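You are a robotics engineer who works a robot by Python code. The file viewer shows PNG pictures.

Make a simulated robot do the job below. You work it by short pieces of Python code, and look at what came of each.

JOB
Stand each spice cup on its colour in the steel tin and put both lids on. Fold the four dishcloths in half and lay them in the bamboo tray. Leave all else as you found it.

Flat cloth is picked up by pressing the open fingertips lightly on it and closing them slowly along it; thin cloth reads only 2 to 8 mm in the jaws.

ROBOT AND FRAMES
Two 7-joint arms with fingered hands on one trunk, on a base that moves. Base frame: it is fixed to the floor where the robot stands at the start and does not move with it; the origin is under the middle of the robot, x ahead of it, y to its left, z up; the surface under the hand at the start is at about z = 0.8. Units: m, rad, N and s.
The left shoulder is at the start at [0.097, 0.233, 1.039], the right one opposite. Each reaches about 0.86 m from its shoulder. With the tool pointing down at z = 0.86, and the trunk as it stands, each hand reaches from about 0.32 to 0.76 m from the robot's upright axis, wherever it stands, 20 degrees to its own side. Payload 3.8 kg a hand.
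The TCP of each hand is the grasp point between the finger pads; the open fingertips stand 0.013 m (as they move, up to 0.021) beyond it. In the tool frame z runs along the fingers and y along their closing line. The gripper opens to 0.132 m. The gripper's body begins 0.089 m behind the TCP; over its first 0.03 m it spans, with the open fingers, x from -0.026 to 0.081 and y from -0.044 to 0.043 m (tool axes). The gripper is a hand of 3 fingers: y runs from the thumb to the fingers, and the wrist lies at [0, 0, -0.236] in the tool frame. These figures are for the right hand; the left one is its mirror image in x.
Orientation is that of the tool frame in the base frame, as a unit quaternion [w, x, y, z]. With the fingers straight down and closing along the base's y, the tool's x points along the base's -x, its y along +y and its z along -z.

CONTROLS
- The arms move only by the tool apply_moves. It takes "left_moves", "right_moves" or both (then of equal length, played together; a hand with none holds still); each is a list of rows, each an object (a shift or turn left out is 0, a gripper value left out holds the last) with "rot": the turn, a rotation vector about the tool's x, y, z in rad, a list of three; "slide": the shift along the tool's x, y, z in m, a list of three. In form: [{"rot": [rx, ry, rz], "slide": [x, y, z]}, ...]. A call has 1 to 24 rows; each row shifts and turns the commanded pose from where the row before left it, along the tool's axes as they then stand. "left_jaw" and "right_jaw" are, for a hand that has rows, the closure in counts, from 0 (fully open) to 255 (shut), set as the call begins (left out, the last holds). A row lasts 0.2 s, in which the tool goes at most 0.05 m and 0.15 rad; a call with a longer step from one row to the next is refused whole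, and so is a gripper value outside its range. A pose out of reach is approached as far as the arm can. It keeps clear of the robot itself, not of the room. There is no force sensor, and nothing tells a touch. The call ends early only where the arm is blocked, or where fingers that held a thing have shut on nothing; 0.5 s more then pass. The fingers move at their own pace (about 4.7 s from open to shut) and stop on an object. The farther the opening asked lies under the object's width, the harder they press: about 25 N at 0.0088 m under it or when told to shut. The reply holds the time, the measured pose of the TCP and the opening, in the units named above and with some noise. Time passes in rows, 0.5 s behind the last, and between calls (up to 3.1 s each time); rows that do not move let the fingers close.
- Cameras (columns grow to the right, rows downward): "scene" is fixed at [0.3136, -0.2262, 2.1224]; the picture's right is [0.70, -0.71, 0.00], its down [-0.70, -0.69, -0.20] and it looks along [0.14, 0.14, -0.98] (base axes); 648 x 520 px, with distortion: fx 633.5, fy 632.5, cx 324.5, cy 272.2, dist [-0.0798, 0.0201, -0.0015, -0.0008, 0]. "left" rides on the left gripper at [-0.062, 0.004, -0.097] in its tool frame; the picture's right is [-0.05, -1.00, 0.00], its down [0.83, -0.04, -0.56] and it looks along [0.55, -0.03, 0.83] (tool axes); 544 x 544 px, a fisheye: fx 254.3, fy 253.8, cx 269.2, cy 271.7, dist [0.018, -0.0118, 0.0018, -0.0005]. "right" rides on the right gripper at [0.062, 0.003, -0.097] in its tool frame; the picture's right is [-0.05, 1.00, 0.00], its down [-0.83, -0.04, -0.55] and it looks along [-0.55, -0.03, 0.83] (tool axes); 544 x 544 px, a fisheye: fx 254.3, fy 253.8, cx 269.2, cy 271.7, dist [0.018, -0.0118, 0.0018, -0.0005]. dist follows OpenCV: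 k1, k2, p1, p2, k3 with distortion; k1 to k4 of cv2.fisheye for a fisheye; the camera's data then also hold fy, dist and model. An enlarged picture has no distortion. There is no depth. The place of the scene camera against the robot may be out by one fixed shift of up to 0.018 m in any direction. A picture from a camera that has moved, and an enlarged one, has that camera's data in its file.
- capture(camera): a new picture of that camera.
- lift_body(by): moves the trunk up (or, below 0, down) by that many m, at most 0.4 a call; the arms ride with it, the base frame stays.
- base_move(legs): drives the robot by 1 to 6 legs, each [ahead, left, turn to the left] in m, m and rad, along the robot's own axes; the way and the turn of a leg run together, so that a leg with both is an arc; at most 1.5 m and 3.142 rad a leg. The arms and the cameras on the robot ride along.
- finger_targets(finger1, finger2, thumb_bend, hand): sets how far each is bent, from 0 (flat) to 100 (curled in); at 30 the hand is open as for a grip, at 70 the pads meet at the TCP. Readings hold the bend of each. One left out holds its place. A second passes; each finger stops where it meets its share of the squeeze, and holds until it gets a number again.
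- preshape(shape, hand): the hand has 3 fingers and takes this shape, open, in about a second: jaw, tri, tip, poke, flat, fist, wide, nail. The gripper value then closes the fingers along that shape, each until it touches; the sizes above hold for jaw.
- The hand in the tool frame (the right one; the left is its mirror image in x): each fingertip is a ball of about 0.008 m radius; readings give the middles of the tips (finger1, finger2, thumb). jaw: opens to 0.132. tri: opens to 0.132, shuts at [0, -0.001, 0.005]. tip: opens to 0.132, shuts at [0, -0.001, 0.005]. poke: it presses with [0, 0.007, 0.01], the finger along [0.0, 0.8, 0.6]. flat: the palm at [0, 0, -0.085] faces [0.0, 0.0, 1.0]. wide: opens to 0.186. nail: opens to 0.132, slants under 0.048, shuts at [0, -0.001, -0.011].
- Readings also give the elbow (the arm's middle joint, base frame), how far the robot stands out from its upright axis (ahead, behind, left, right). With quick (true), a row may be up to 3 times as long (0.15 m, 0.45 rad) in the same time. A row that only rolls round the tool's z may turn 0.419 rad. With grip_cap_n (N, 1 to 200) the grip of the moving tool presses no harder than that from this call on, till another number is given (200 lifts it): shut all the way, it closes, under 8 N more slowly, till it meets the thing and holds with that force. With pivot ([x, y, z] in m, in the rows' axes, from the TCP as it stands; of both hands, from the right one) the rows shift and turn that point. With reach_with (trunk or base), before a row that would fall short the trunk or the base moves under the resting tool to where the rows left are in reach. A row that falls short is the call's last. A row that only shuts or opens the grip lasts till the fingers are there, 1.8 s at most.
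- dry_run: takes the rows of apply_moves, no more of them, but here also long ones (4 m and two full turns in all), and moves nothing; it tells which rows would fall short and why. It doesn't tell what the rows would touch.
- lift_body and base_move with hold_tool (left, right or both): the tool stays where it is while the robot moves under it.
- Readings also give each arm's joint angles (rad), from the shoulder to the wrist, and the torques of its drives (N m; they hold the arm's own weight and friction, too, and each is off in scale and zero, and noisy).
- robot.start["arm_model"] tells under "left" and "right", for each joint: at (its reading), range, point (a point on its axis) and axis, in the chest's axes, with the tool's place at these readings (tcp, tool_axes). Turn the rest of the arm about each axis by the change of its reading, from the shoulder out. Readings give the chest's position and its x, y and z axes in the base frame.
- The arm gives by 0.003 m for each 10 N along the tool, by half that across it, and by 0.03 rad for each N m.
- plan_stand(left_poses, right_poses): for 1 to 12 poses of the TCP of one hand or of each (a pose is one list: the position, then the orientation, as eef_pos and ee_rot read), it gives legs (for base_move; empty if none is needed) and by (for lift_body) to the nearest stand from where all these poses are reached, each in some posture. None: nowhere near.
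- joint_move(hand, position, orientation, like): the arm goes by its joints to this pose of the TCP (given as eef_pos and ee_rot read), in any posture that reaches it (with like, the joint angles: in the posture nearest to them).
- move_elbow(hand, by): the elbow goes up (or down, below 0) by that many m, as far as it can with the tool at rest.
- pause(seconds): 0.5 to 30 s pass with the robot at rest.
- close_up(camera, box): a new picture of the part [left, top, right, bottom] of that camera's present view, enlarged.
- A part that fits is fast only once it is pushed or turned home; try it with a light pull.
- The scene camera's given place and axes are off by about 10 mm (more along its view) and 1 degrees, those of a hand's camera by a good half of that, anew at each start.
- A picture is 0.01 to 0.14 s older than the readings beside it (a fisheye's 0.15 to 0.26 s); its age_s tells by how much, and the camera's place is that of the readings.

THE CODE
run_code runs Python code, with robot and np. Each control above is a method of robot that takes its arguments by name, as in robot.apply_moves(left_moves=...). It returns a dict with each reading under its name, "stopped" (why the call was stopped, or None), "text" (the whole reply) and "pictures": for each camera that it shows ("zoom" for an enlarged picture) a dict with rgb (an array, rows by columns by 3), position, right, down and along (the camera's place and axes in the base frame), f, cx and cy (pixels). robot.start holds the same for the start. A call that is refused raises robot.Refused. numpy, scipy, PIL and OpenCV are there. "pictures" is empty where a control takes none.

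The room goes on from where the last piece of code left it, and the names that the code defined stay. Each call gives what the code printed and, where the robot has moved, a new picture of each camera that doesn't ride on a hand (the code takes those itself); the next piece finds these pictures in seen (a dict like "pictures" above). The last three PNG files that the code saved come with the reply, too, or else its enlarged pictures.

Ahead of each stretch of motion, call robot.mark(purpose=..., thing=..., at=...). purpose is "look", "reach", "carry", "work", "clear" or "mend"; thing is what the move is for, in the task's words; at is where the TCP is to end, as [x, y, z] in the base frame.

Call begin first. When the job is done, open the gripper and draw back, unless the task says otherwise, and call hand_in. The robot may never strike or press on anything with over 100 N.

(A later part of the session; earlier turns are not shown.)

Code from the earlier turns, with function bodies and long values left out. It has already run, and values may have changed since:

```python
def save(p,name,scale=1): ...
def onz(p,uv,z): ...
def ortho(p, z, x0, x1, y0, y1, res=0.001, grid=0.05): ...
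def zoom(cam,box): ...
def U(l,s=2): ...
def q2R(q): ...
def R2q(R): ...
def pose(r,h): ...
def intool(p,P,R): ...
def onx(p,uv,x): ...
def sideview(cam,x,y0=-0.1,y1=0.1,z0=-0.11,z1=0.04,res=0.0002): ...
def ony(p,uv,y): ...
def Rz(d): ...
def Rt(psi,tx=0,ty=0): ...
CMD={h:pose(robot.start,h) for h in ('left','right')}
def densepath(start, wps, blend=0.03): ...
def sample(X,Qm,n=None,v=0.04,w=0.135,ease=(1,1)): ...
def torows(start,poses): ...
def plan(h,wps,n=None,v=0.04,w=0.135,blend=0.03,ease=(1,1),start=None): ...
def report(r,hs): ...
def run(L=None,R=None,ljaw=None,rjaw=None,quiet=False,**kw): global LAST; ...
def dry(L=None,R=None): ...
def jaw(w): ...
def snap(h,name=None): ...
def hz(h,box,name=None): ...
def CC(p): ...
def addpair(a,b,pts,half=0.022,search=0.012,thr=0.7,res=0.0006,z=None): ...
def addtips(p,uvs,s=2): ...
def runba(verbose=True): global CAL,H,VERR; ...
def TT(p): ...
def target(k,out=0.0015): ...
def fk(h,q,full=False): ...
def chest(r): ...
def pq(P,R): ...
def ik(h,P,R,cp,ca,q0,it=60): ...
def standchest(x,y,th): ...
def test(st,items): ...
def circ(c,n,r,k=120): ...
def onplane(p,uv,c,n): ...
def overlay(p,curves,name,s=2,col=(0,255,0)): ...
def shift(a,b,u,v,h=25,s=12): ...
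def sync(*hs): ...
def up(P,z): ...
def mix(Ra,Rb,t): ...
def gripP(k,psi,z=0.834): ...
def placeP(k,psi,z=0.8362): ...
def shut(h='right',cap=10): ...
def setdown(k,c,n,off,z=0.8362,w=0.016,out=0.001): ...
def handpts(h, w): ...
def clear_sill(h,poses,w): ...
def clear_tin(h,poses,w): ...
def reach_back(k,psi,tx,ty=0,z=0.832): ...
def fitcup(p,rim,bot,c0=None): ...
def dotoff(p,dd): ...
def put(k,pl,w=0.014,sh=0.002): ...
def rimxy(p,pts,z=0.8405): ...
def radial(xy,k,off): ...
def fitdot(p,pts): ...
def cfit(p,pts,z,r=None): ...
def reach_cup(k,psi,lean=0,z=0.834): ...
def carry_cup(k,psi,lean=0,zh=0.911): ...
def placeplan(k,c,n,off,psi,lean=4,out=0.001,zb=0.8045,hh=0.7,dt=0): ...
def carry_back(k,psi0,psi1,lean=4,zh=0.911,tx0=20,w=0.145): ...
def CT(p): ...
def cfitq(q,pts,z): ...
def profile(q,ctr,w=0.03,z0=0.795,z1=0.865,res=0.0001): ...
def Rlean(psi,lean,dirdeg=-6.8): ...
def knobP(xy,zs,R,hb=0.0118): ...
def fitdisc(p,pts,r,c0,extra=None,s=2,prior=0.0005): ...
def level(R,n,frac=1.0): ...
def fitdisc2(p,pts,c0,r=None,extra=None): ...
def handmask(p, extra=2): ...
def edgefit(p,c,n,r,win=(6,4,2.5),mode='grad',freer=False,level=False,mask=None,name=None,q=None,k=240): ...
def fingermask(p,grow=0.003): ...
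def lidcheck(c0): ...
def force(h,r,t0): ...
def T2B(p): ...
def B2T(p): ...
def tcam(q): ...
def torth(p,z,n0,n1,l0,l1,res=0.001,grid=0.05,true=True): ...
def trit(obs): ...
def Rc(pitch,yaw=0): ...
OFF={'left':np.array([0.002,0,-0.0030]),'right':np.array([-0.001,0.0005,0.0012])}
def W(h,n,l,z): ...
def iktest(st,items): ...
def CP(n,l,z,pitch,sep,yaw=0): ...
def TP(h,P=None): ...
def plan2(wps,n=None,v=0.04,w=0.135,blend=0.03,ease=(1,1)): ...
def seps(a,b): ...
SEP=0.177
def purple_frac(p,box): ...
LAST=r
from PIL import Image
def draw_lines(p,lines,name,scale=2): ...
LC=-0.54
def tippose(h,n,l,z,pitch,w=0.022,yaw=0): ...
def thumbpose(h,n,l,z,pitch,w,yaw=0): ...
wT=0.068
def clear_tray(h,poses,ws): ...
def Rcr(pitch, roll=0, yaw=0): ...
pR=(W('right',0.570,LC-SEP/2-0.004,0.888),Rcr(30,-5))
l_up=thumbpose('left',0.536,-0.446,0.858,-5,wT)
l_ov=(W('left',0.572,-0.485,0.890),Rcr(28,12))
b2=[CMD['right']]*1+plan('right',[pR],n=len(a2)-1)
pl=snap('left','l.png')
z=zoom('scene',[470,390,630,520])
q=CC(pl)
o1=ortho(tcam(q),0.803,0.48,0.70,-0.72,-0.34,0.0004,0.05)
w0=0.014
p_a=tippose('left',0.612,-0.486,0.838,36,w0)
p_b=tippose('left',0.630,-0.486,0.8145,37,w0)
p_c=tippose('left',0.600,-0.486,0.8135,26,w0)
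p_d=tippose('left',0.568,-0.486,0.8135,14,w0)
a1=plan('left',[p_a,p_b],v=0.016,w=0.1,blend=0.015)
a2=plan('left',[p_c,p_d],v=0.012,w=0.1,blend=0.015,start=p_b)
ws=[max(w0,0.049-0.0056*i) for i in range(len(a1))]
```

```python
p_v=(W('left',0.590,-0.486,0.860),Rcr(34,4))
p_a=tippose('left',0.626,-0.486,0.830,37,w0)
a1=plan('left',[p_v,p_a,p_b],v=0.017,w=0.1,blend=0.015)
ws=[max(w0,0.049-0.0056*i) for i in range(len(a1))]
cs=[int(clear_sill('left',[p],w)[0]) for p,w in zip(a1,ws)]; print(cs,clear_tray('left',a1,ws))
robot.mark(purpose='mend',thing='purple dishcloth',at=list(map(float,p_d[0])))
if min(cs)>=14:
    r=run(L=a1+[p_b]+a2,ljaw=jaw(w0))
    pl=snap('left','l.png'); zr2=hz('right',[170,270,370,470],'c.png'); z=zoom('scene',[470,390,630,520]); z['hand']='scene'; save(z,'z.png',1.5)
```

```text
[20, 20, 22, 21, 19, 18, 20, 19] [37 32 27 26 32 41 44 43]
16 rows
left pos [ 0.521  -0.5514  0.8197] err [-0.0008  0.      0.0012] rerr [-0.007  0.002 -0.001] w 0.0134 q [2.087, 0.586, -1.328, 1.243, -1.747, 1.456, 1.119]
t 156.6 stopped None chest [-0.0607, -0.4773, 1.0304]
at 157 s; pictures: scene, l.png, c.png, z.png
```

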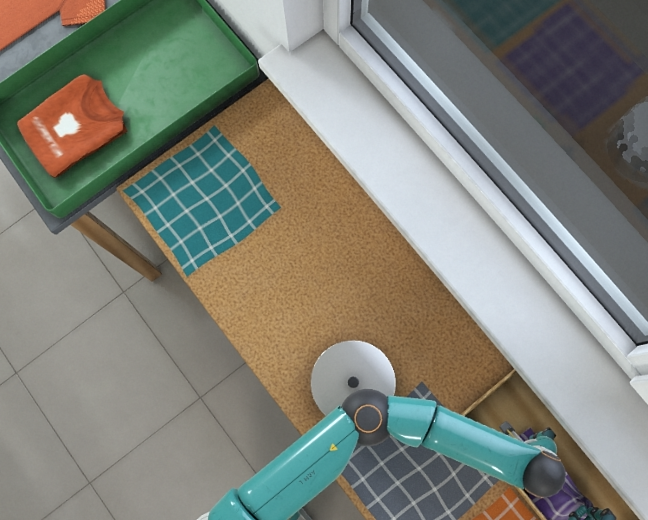

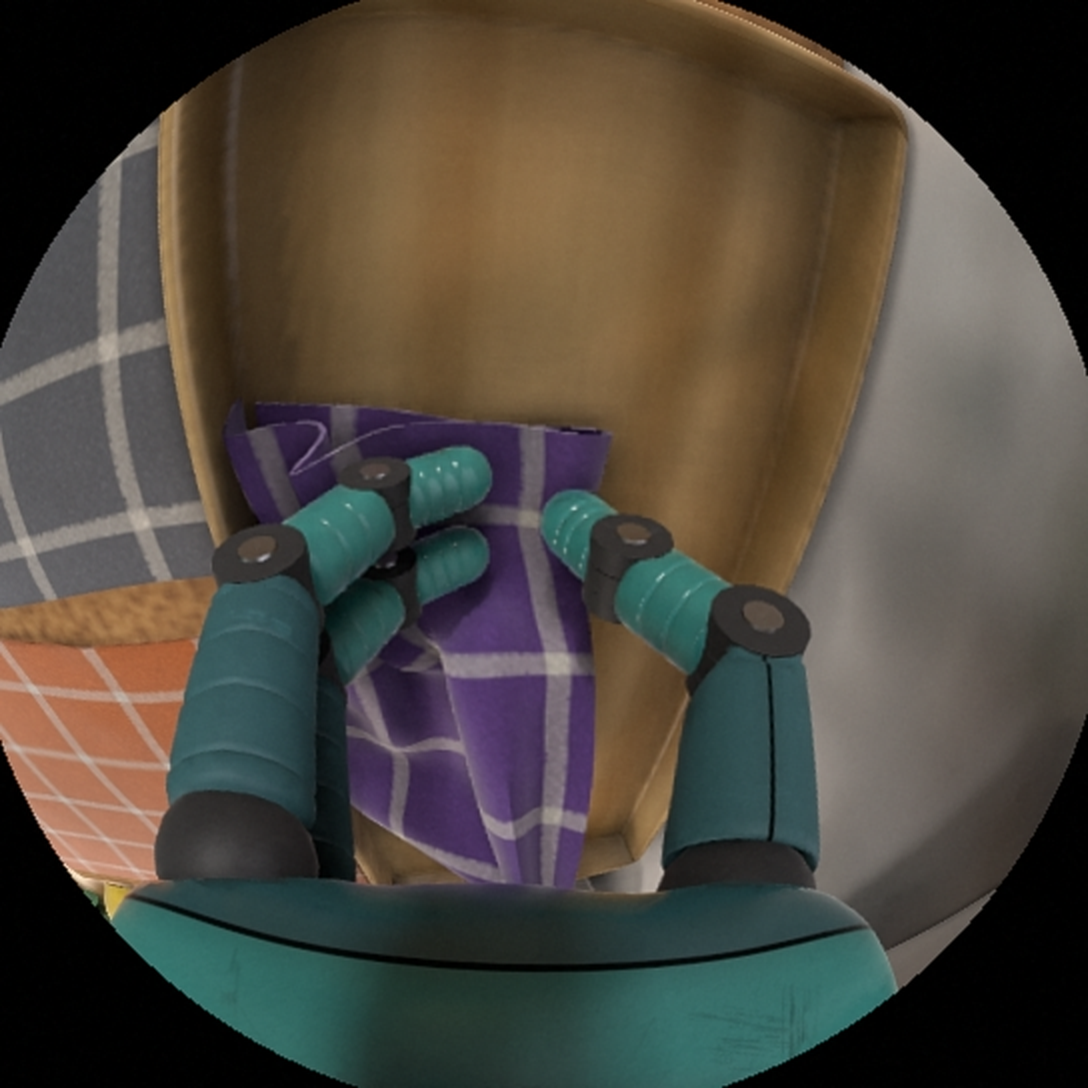

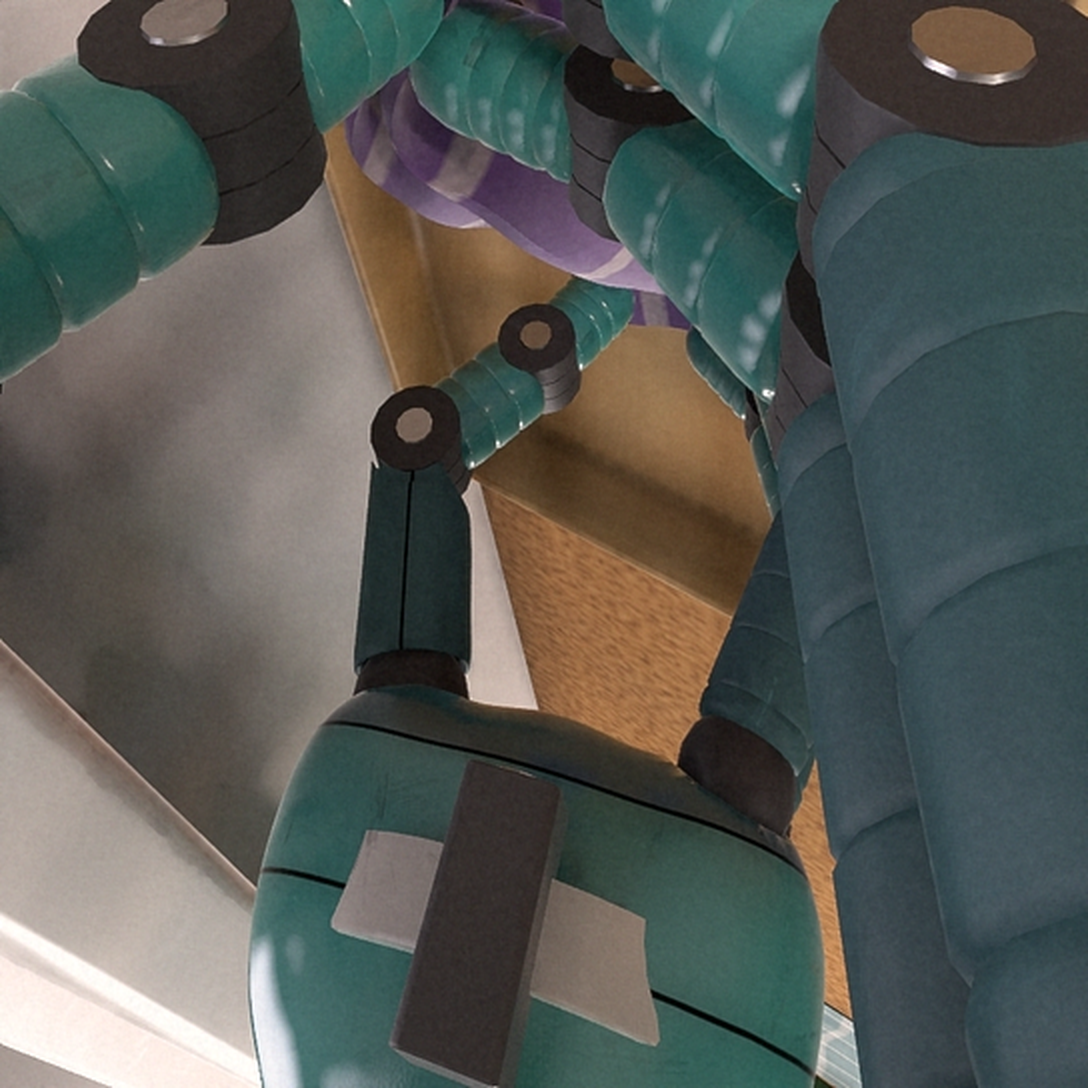

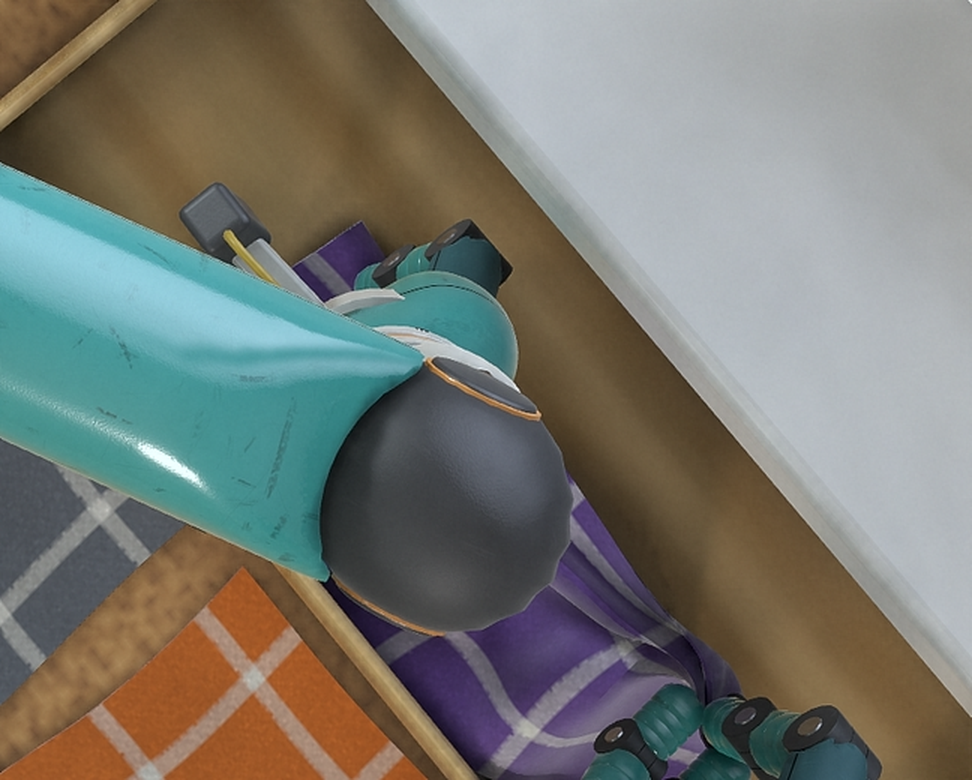

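```python
zl=hz('left',[105,170,315,330],'a.png')
q=CC(pl)
print('top corner, bottom corner, crease',np.round([B2T(x) for x in onz(q,U([(240,401),(257,402),(611,434)]),0.803)],4))
P,R_=pose(LAST,'left'); print('tips',[np.round(B2T(P+R_@np.array(t)),4) for t in LAST['left_fingertips']])
zl2=hz('left',[150,290,330,450],'b.png')
```

```text
top corner, bottom corner, crease [[ 0.5168 -0.4529  0.803 ]
 [ 0.5212 -0.4537  0.803 ]
 [ 0.6125 -0.468   0.803 ]]
tips [array([ 0.5705, -0.474 ,  0.8116]), array([ 0.5689, -0.4976,  0.8106]), array([ 0.5992, -0.4859,  0.8202])]
at 157 s; pictures: a.png, b.png
```

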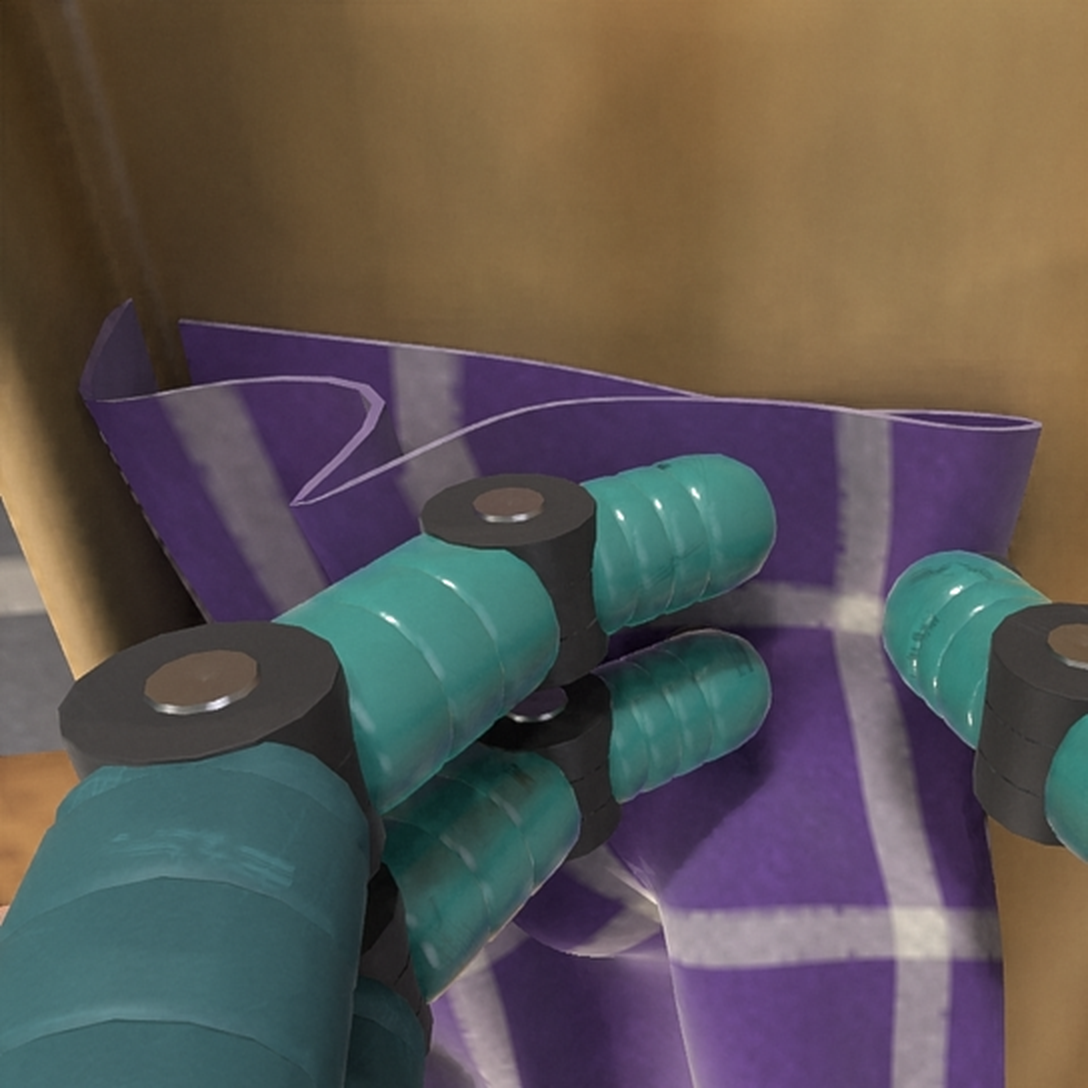

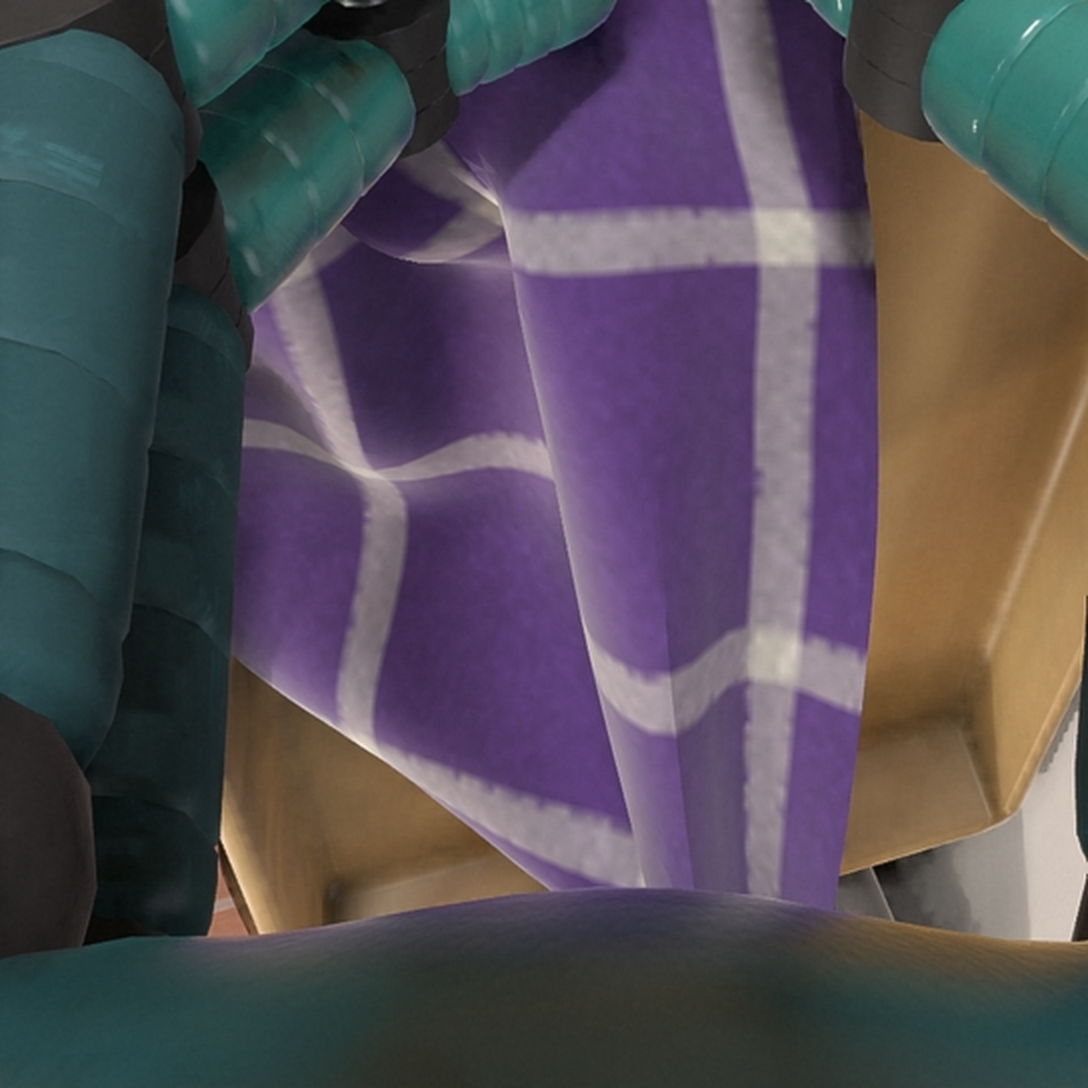

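```python
p1=(W('left',0.582,-0.486,0.848),Rc(10)); p2=(W('left',0.548,-0.482,0.858),Rc(0))
a=plan('left',[p1,p2],v=0.016,w=0.1,blend=0.015)
robot.mark(purpose='mend',thing='purple dishcloth',at=list(map(float,p2[0])))
print(clear_sill('left',a,0.03),clear_tray('left',a,[0.032]*len(a)))
r=run(L=a[:1],quiet=True) if False else None
r=run(L=a,ljaw=jaw(0.030))
pl=snap('left','l.png'); zl=hz('left',[150,150,370,330],'a.png'); z=zoom('scene',[470,390,630,520]); z['hand']='scene'; save(z,'z.png',1.5)
```

```text
[30 24 24 30 34 36] [13 22 26 20 17 17]
6 rows
left pos [ 0.4889 -0.5437  0.8554] err [-0.0002 -0.0002  0.0004] rerr [-0.003  0.    -0.003] w 0.0298 q [2.138, 0.546, -1.258, 1.08, -1.534, 1.662, 0.995]
t 158.3 stopped None chest [-0.0606, -0.4773, 1.0304]
at 158 s; pictures: scene, l.png, a.png, z.png
```

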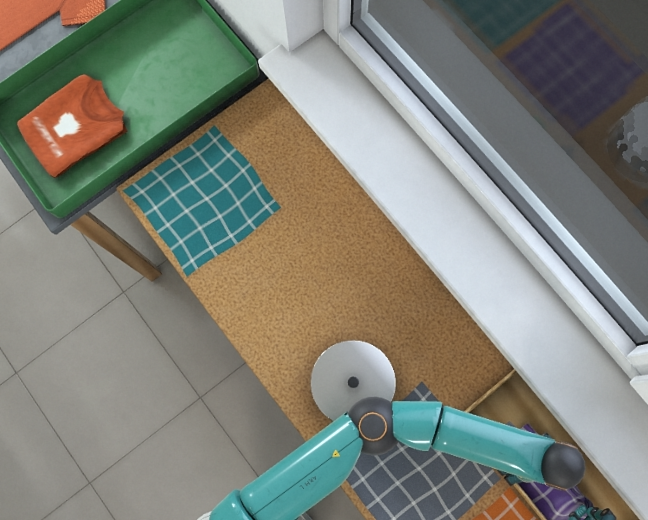

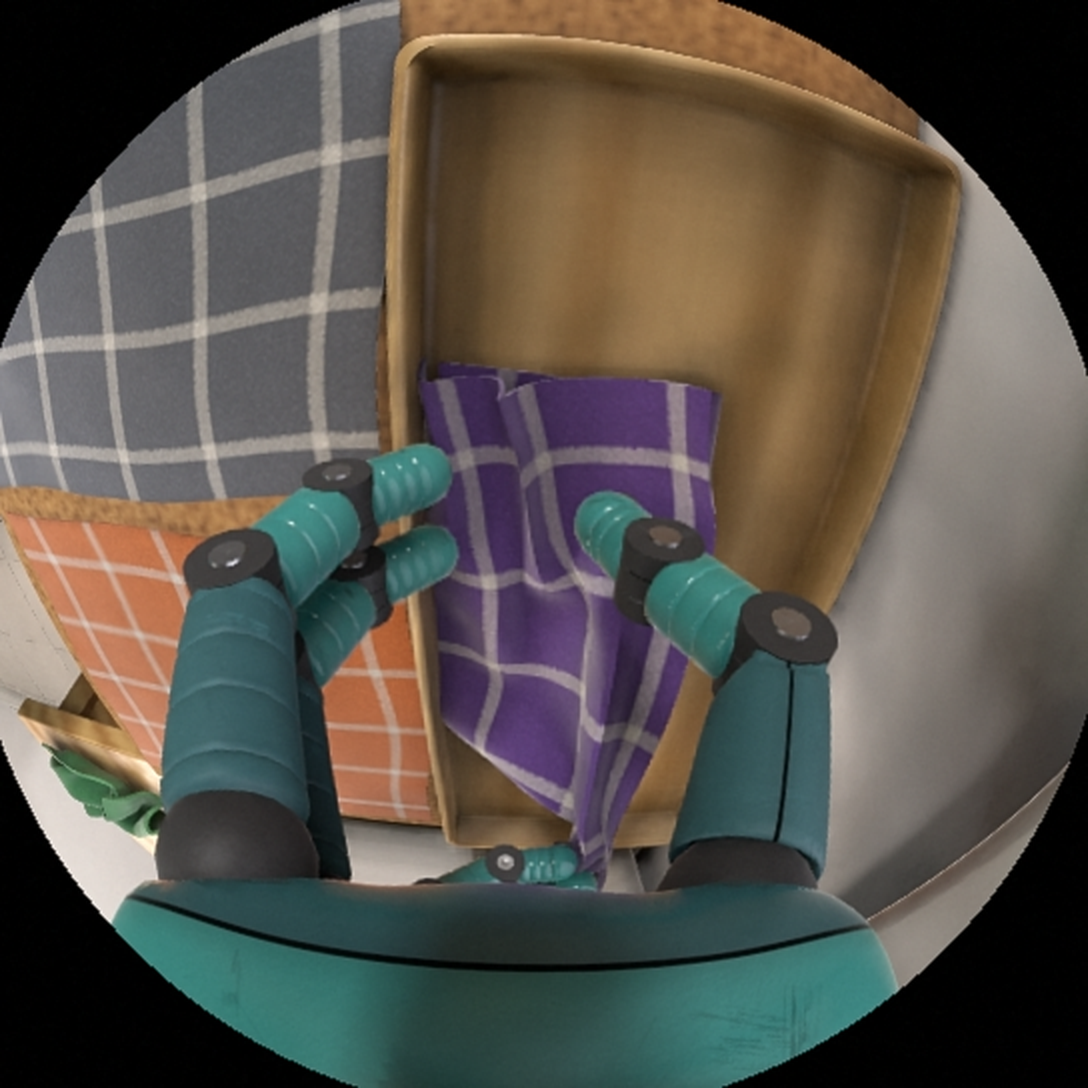

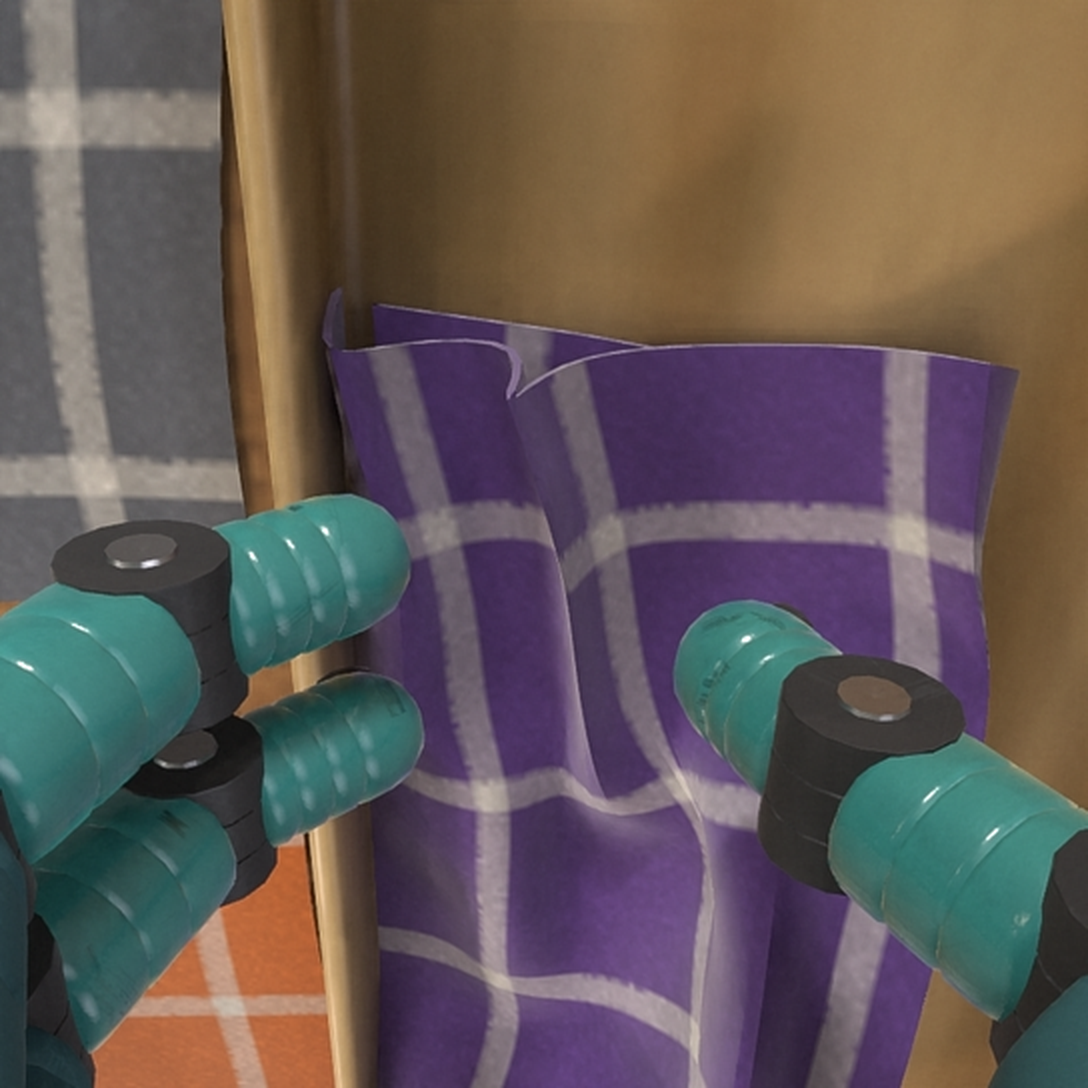

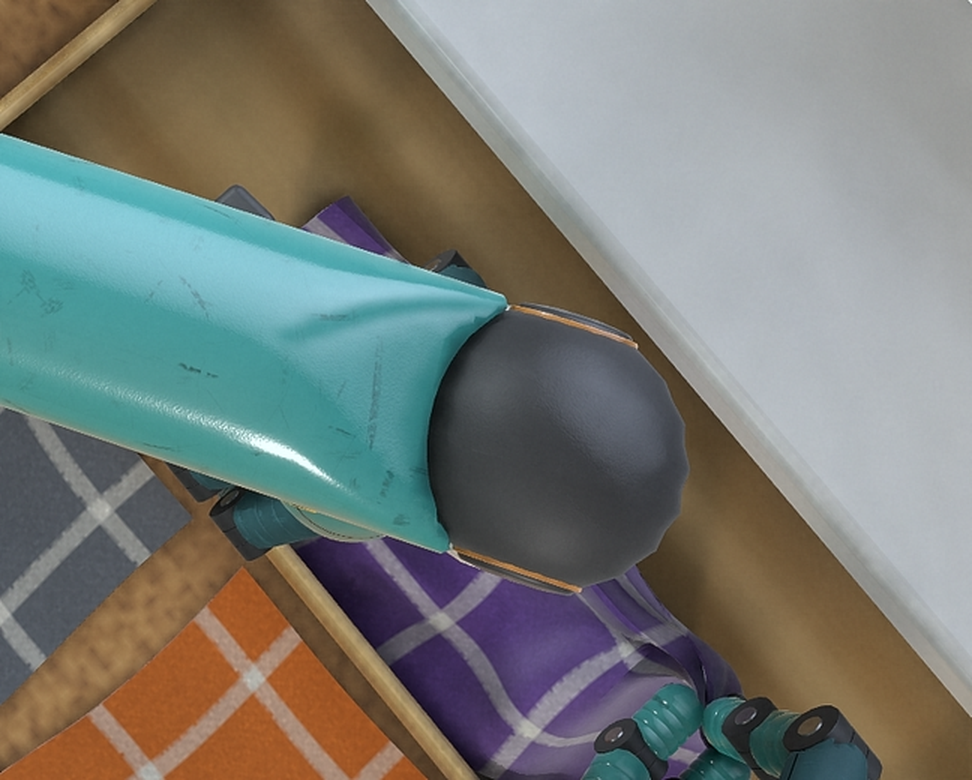

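```python
q=CC(zl)
X=np.array([B2T(x-OFF['left']) for x in onz(q,U([(515,398),(565,588),(600,795)]),0.819)]); print(np.round(X,4))
print('rim',np.round([B2T(x-OFF['left']) for x in onz(q,U([(268,300),(240,300),(345,900),(318,900)]),0.826)],4))
nA=float(np.interp(0.484,-X[:,1],X[:,0]))
pG=(W('left',nA+0.003,-0.484,0.8212),Rc(-4))
a=plan('left',[(pG[0]+[0,0,0.018],pG[1]),pG],n=5,blend=0.008)
print(nA,clear_sill('left',a,0.02),clear_tray('left',a,[0.02]*len(a)))
robot.mark(purpose='mend',thing='purple dishcloth',at=list(map(float,pG[0])))
if clear_tray('left',a,[0.02]*len(a)).min()>=0:
    r=run(L=a,ljaw=jaw(0.020))
    pl=snap('left','l.png'); zl=hz('left',[160,160,360,340],'a.png')
```

```text
[[ 0.5421 -0.4609  0.822 ]
 [ 0.55   -0.4887  0.822 ]
 [ 0.5576 -0.527   0.822 ]]
rim [[ 0.5126 -0.4485  0.829 ]
 [ 0.5092 -0.4486  0.829 ]
 [ 0.5153 -0.5463  0.829 ]
 [ 0.5107 -0.5466  0.829 ]]
0.5487010143481335 [33 27 23 23 23] [16 11  6  1 -1]
at 158 s; pictures: none, as the robot has not moved
```

```python
pG=(W('left',nA+0.0035,-0.484,0.8215),Rc(-5))
a=plan('left',[(pG[0]+[0,0,0.018],pG[1]),pG],n=5,blend=0.008)
print(clear_sill('left',a,0.02),clear_tray('left',a,[0.02]*len(a)))
r=run(L=a,ljaw=jaw(0.020))
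pl=snap('left','l.png'); zl=hz('left',[160,160,360,340],'a.png')
```

```text
[33 26 20 20 20] [16 12  7  3  0]
5 rows
left pos [ 0.4929 -0.5462  0.821 ] err [-0.0001 -0.0002  0.0025] rerr [-0.003 -0.002 -0.002] w 0.0209 q [2.1, 0.466, -1.272, 0.909, -1.513, 1.667, 0.895]
t 159.7 stopped None chest [-0.0609, -0.4773, 1.0305]
at 160 s; pictures: scene, l.png, a.png
```

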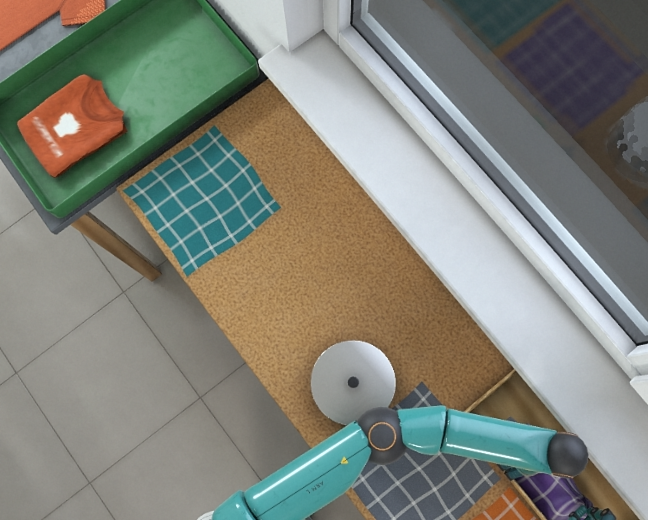

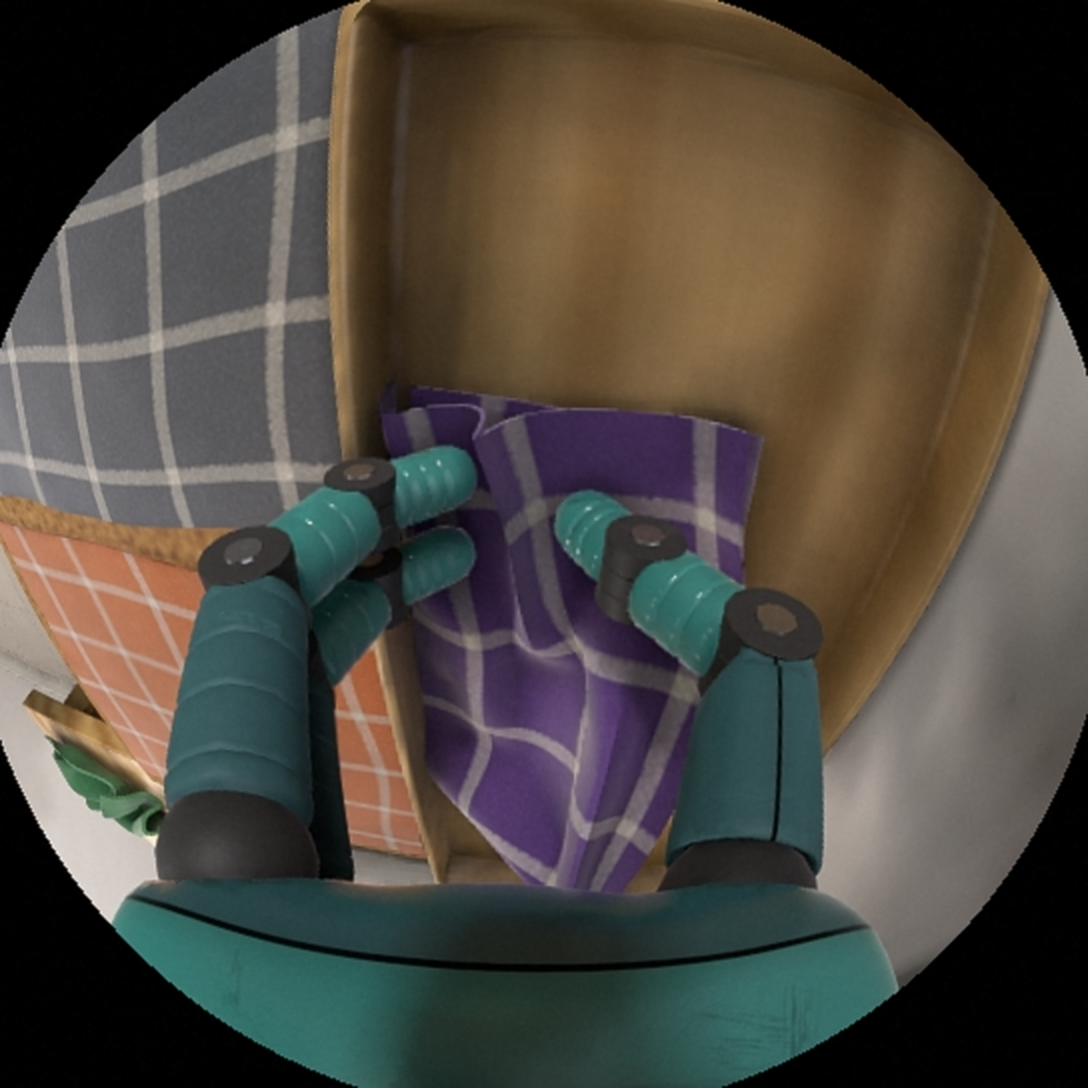

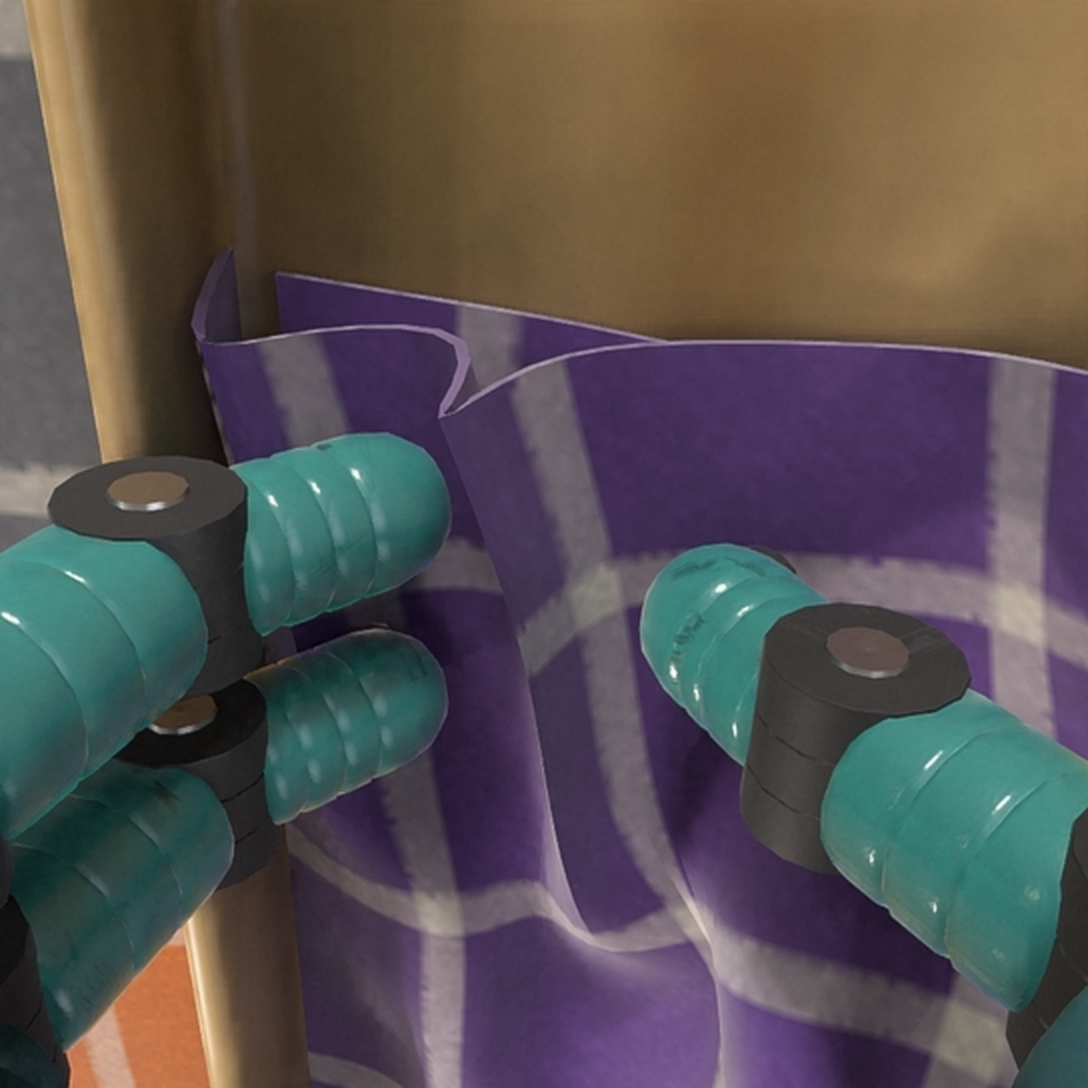

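```python
r=run(L=[CMD['left']]*2,ljaw=255,grip_cap_n=25)
print(r['left_fingertips'],r['left_bend'])
pl=snap('left','l.png'); zl=hz('left',[160,160,360,340],'a.png')
```

```text
2 rows
left pos [ 0.4928 -0.5459  0.819 ] err [-0.0002  0.0001  0.0005] rerr [-0.003 -0.002 -0.002] w 0.0 q [2.096, 0.466, -1.272, 0.911, -1.515, 1.663, 0.897]
t 161.5 stopped None chest [-0.0606, -0.4773, 1.0304]
[[-0.0123, 0.0043, 0.0064], [0.0116, 0.004, 0.0053], [-0.0007, -0.0068, 0.0049]] [71.0, 71.0, 70.0]
at 162 s; pictures: scene, l.png, a.png
```

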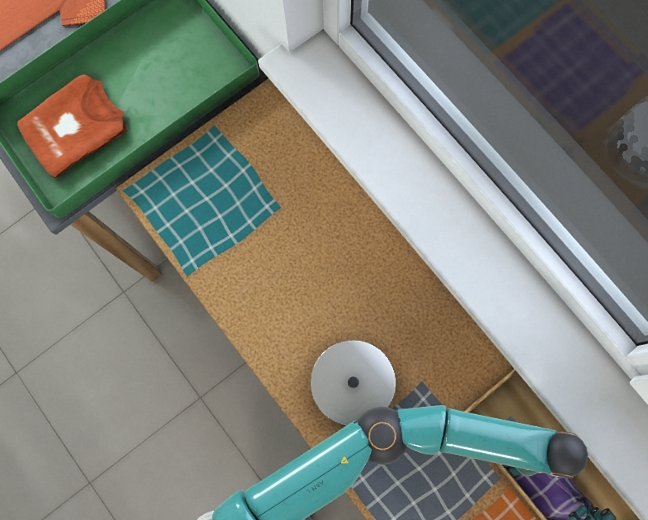

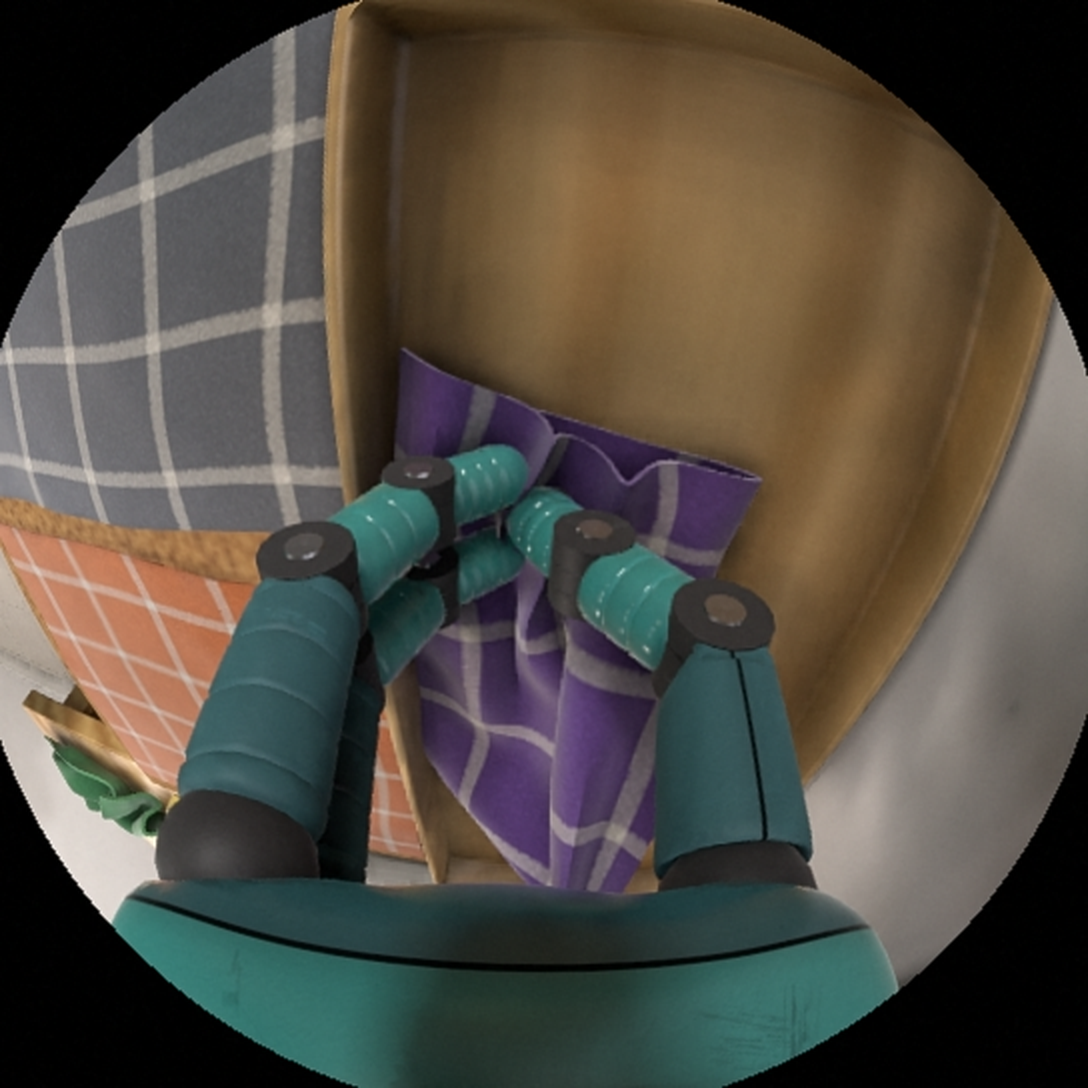

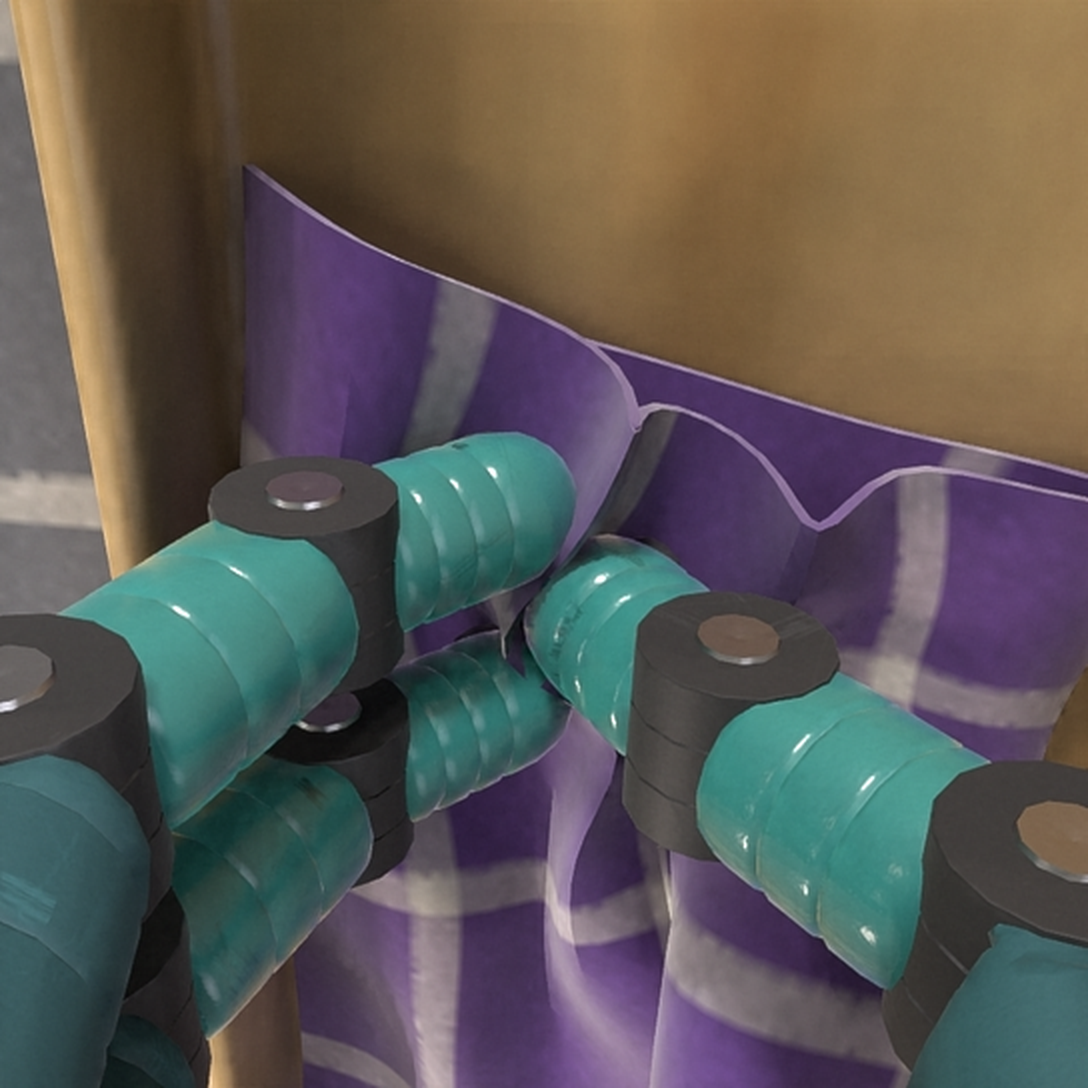

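```python
lA=(W('left',0.562,-0.484,0.836),Rc(-1)); lB=(W('left',0.592,-0.484,0.832),Rc(12))
rB=(W('right',0.596,-0.662,0.845),Rc(33))
a=plan('left',[lA,lB],n=7,blend=0.01); b=plan('right',[rB],n=7)
print(clear_sill('left',a,0.0),clear_sill('right',b,0.0),clear_tray('left',a,[0]*7),clear_tray('right',b,[0]*7))
robot.mark(purpose='mend',thing='purple dishcloth',at=list(map(float,lB[0])))
r=run(L=a,R=b)
pl=snap('left','l.png'); zl=hz('left',[160,160,380,340],'a.png'); zr2=hz('right',[170,270,370,470],'c.png')
```

```text
[20 20 20 18 17 17 16] [30 28 27 27 30 33 34] [10 19 23 25 27 28 28] [50 44 38 31 25 20 18]
7 rows
left pos [ 0.5322 -0.5512  0.8291] err [-0.0003 -0.0005  0.0001] rerr [-0.003  0.001  0.002] w 0.0 q [2.11, 0.552, -1.318, 1.124, -1.702, 1.482, 1.035]
right pos [ 0.512  -0.7268  0.8461] err [-0.0004  0.0006 -0.0001] rerr [ 0.002 -0.    -0.002] w 0.0041 q [2.072, 1.21, -1.491, 1.834, 1.161, -1.173, -1.908]
t 163.4 stopped None chest [-0.0606, -0.4773, 1.0304]
at 163 s; pictures: scene, l.png, a.png, c.png
```

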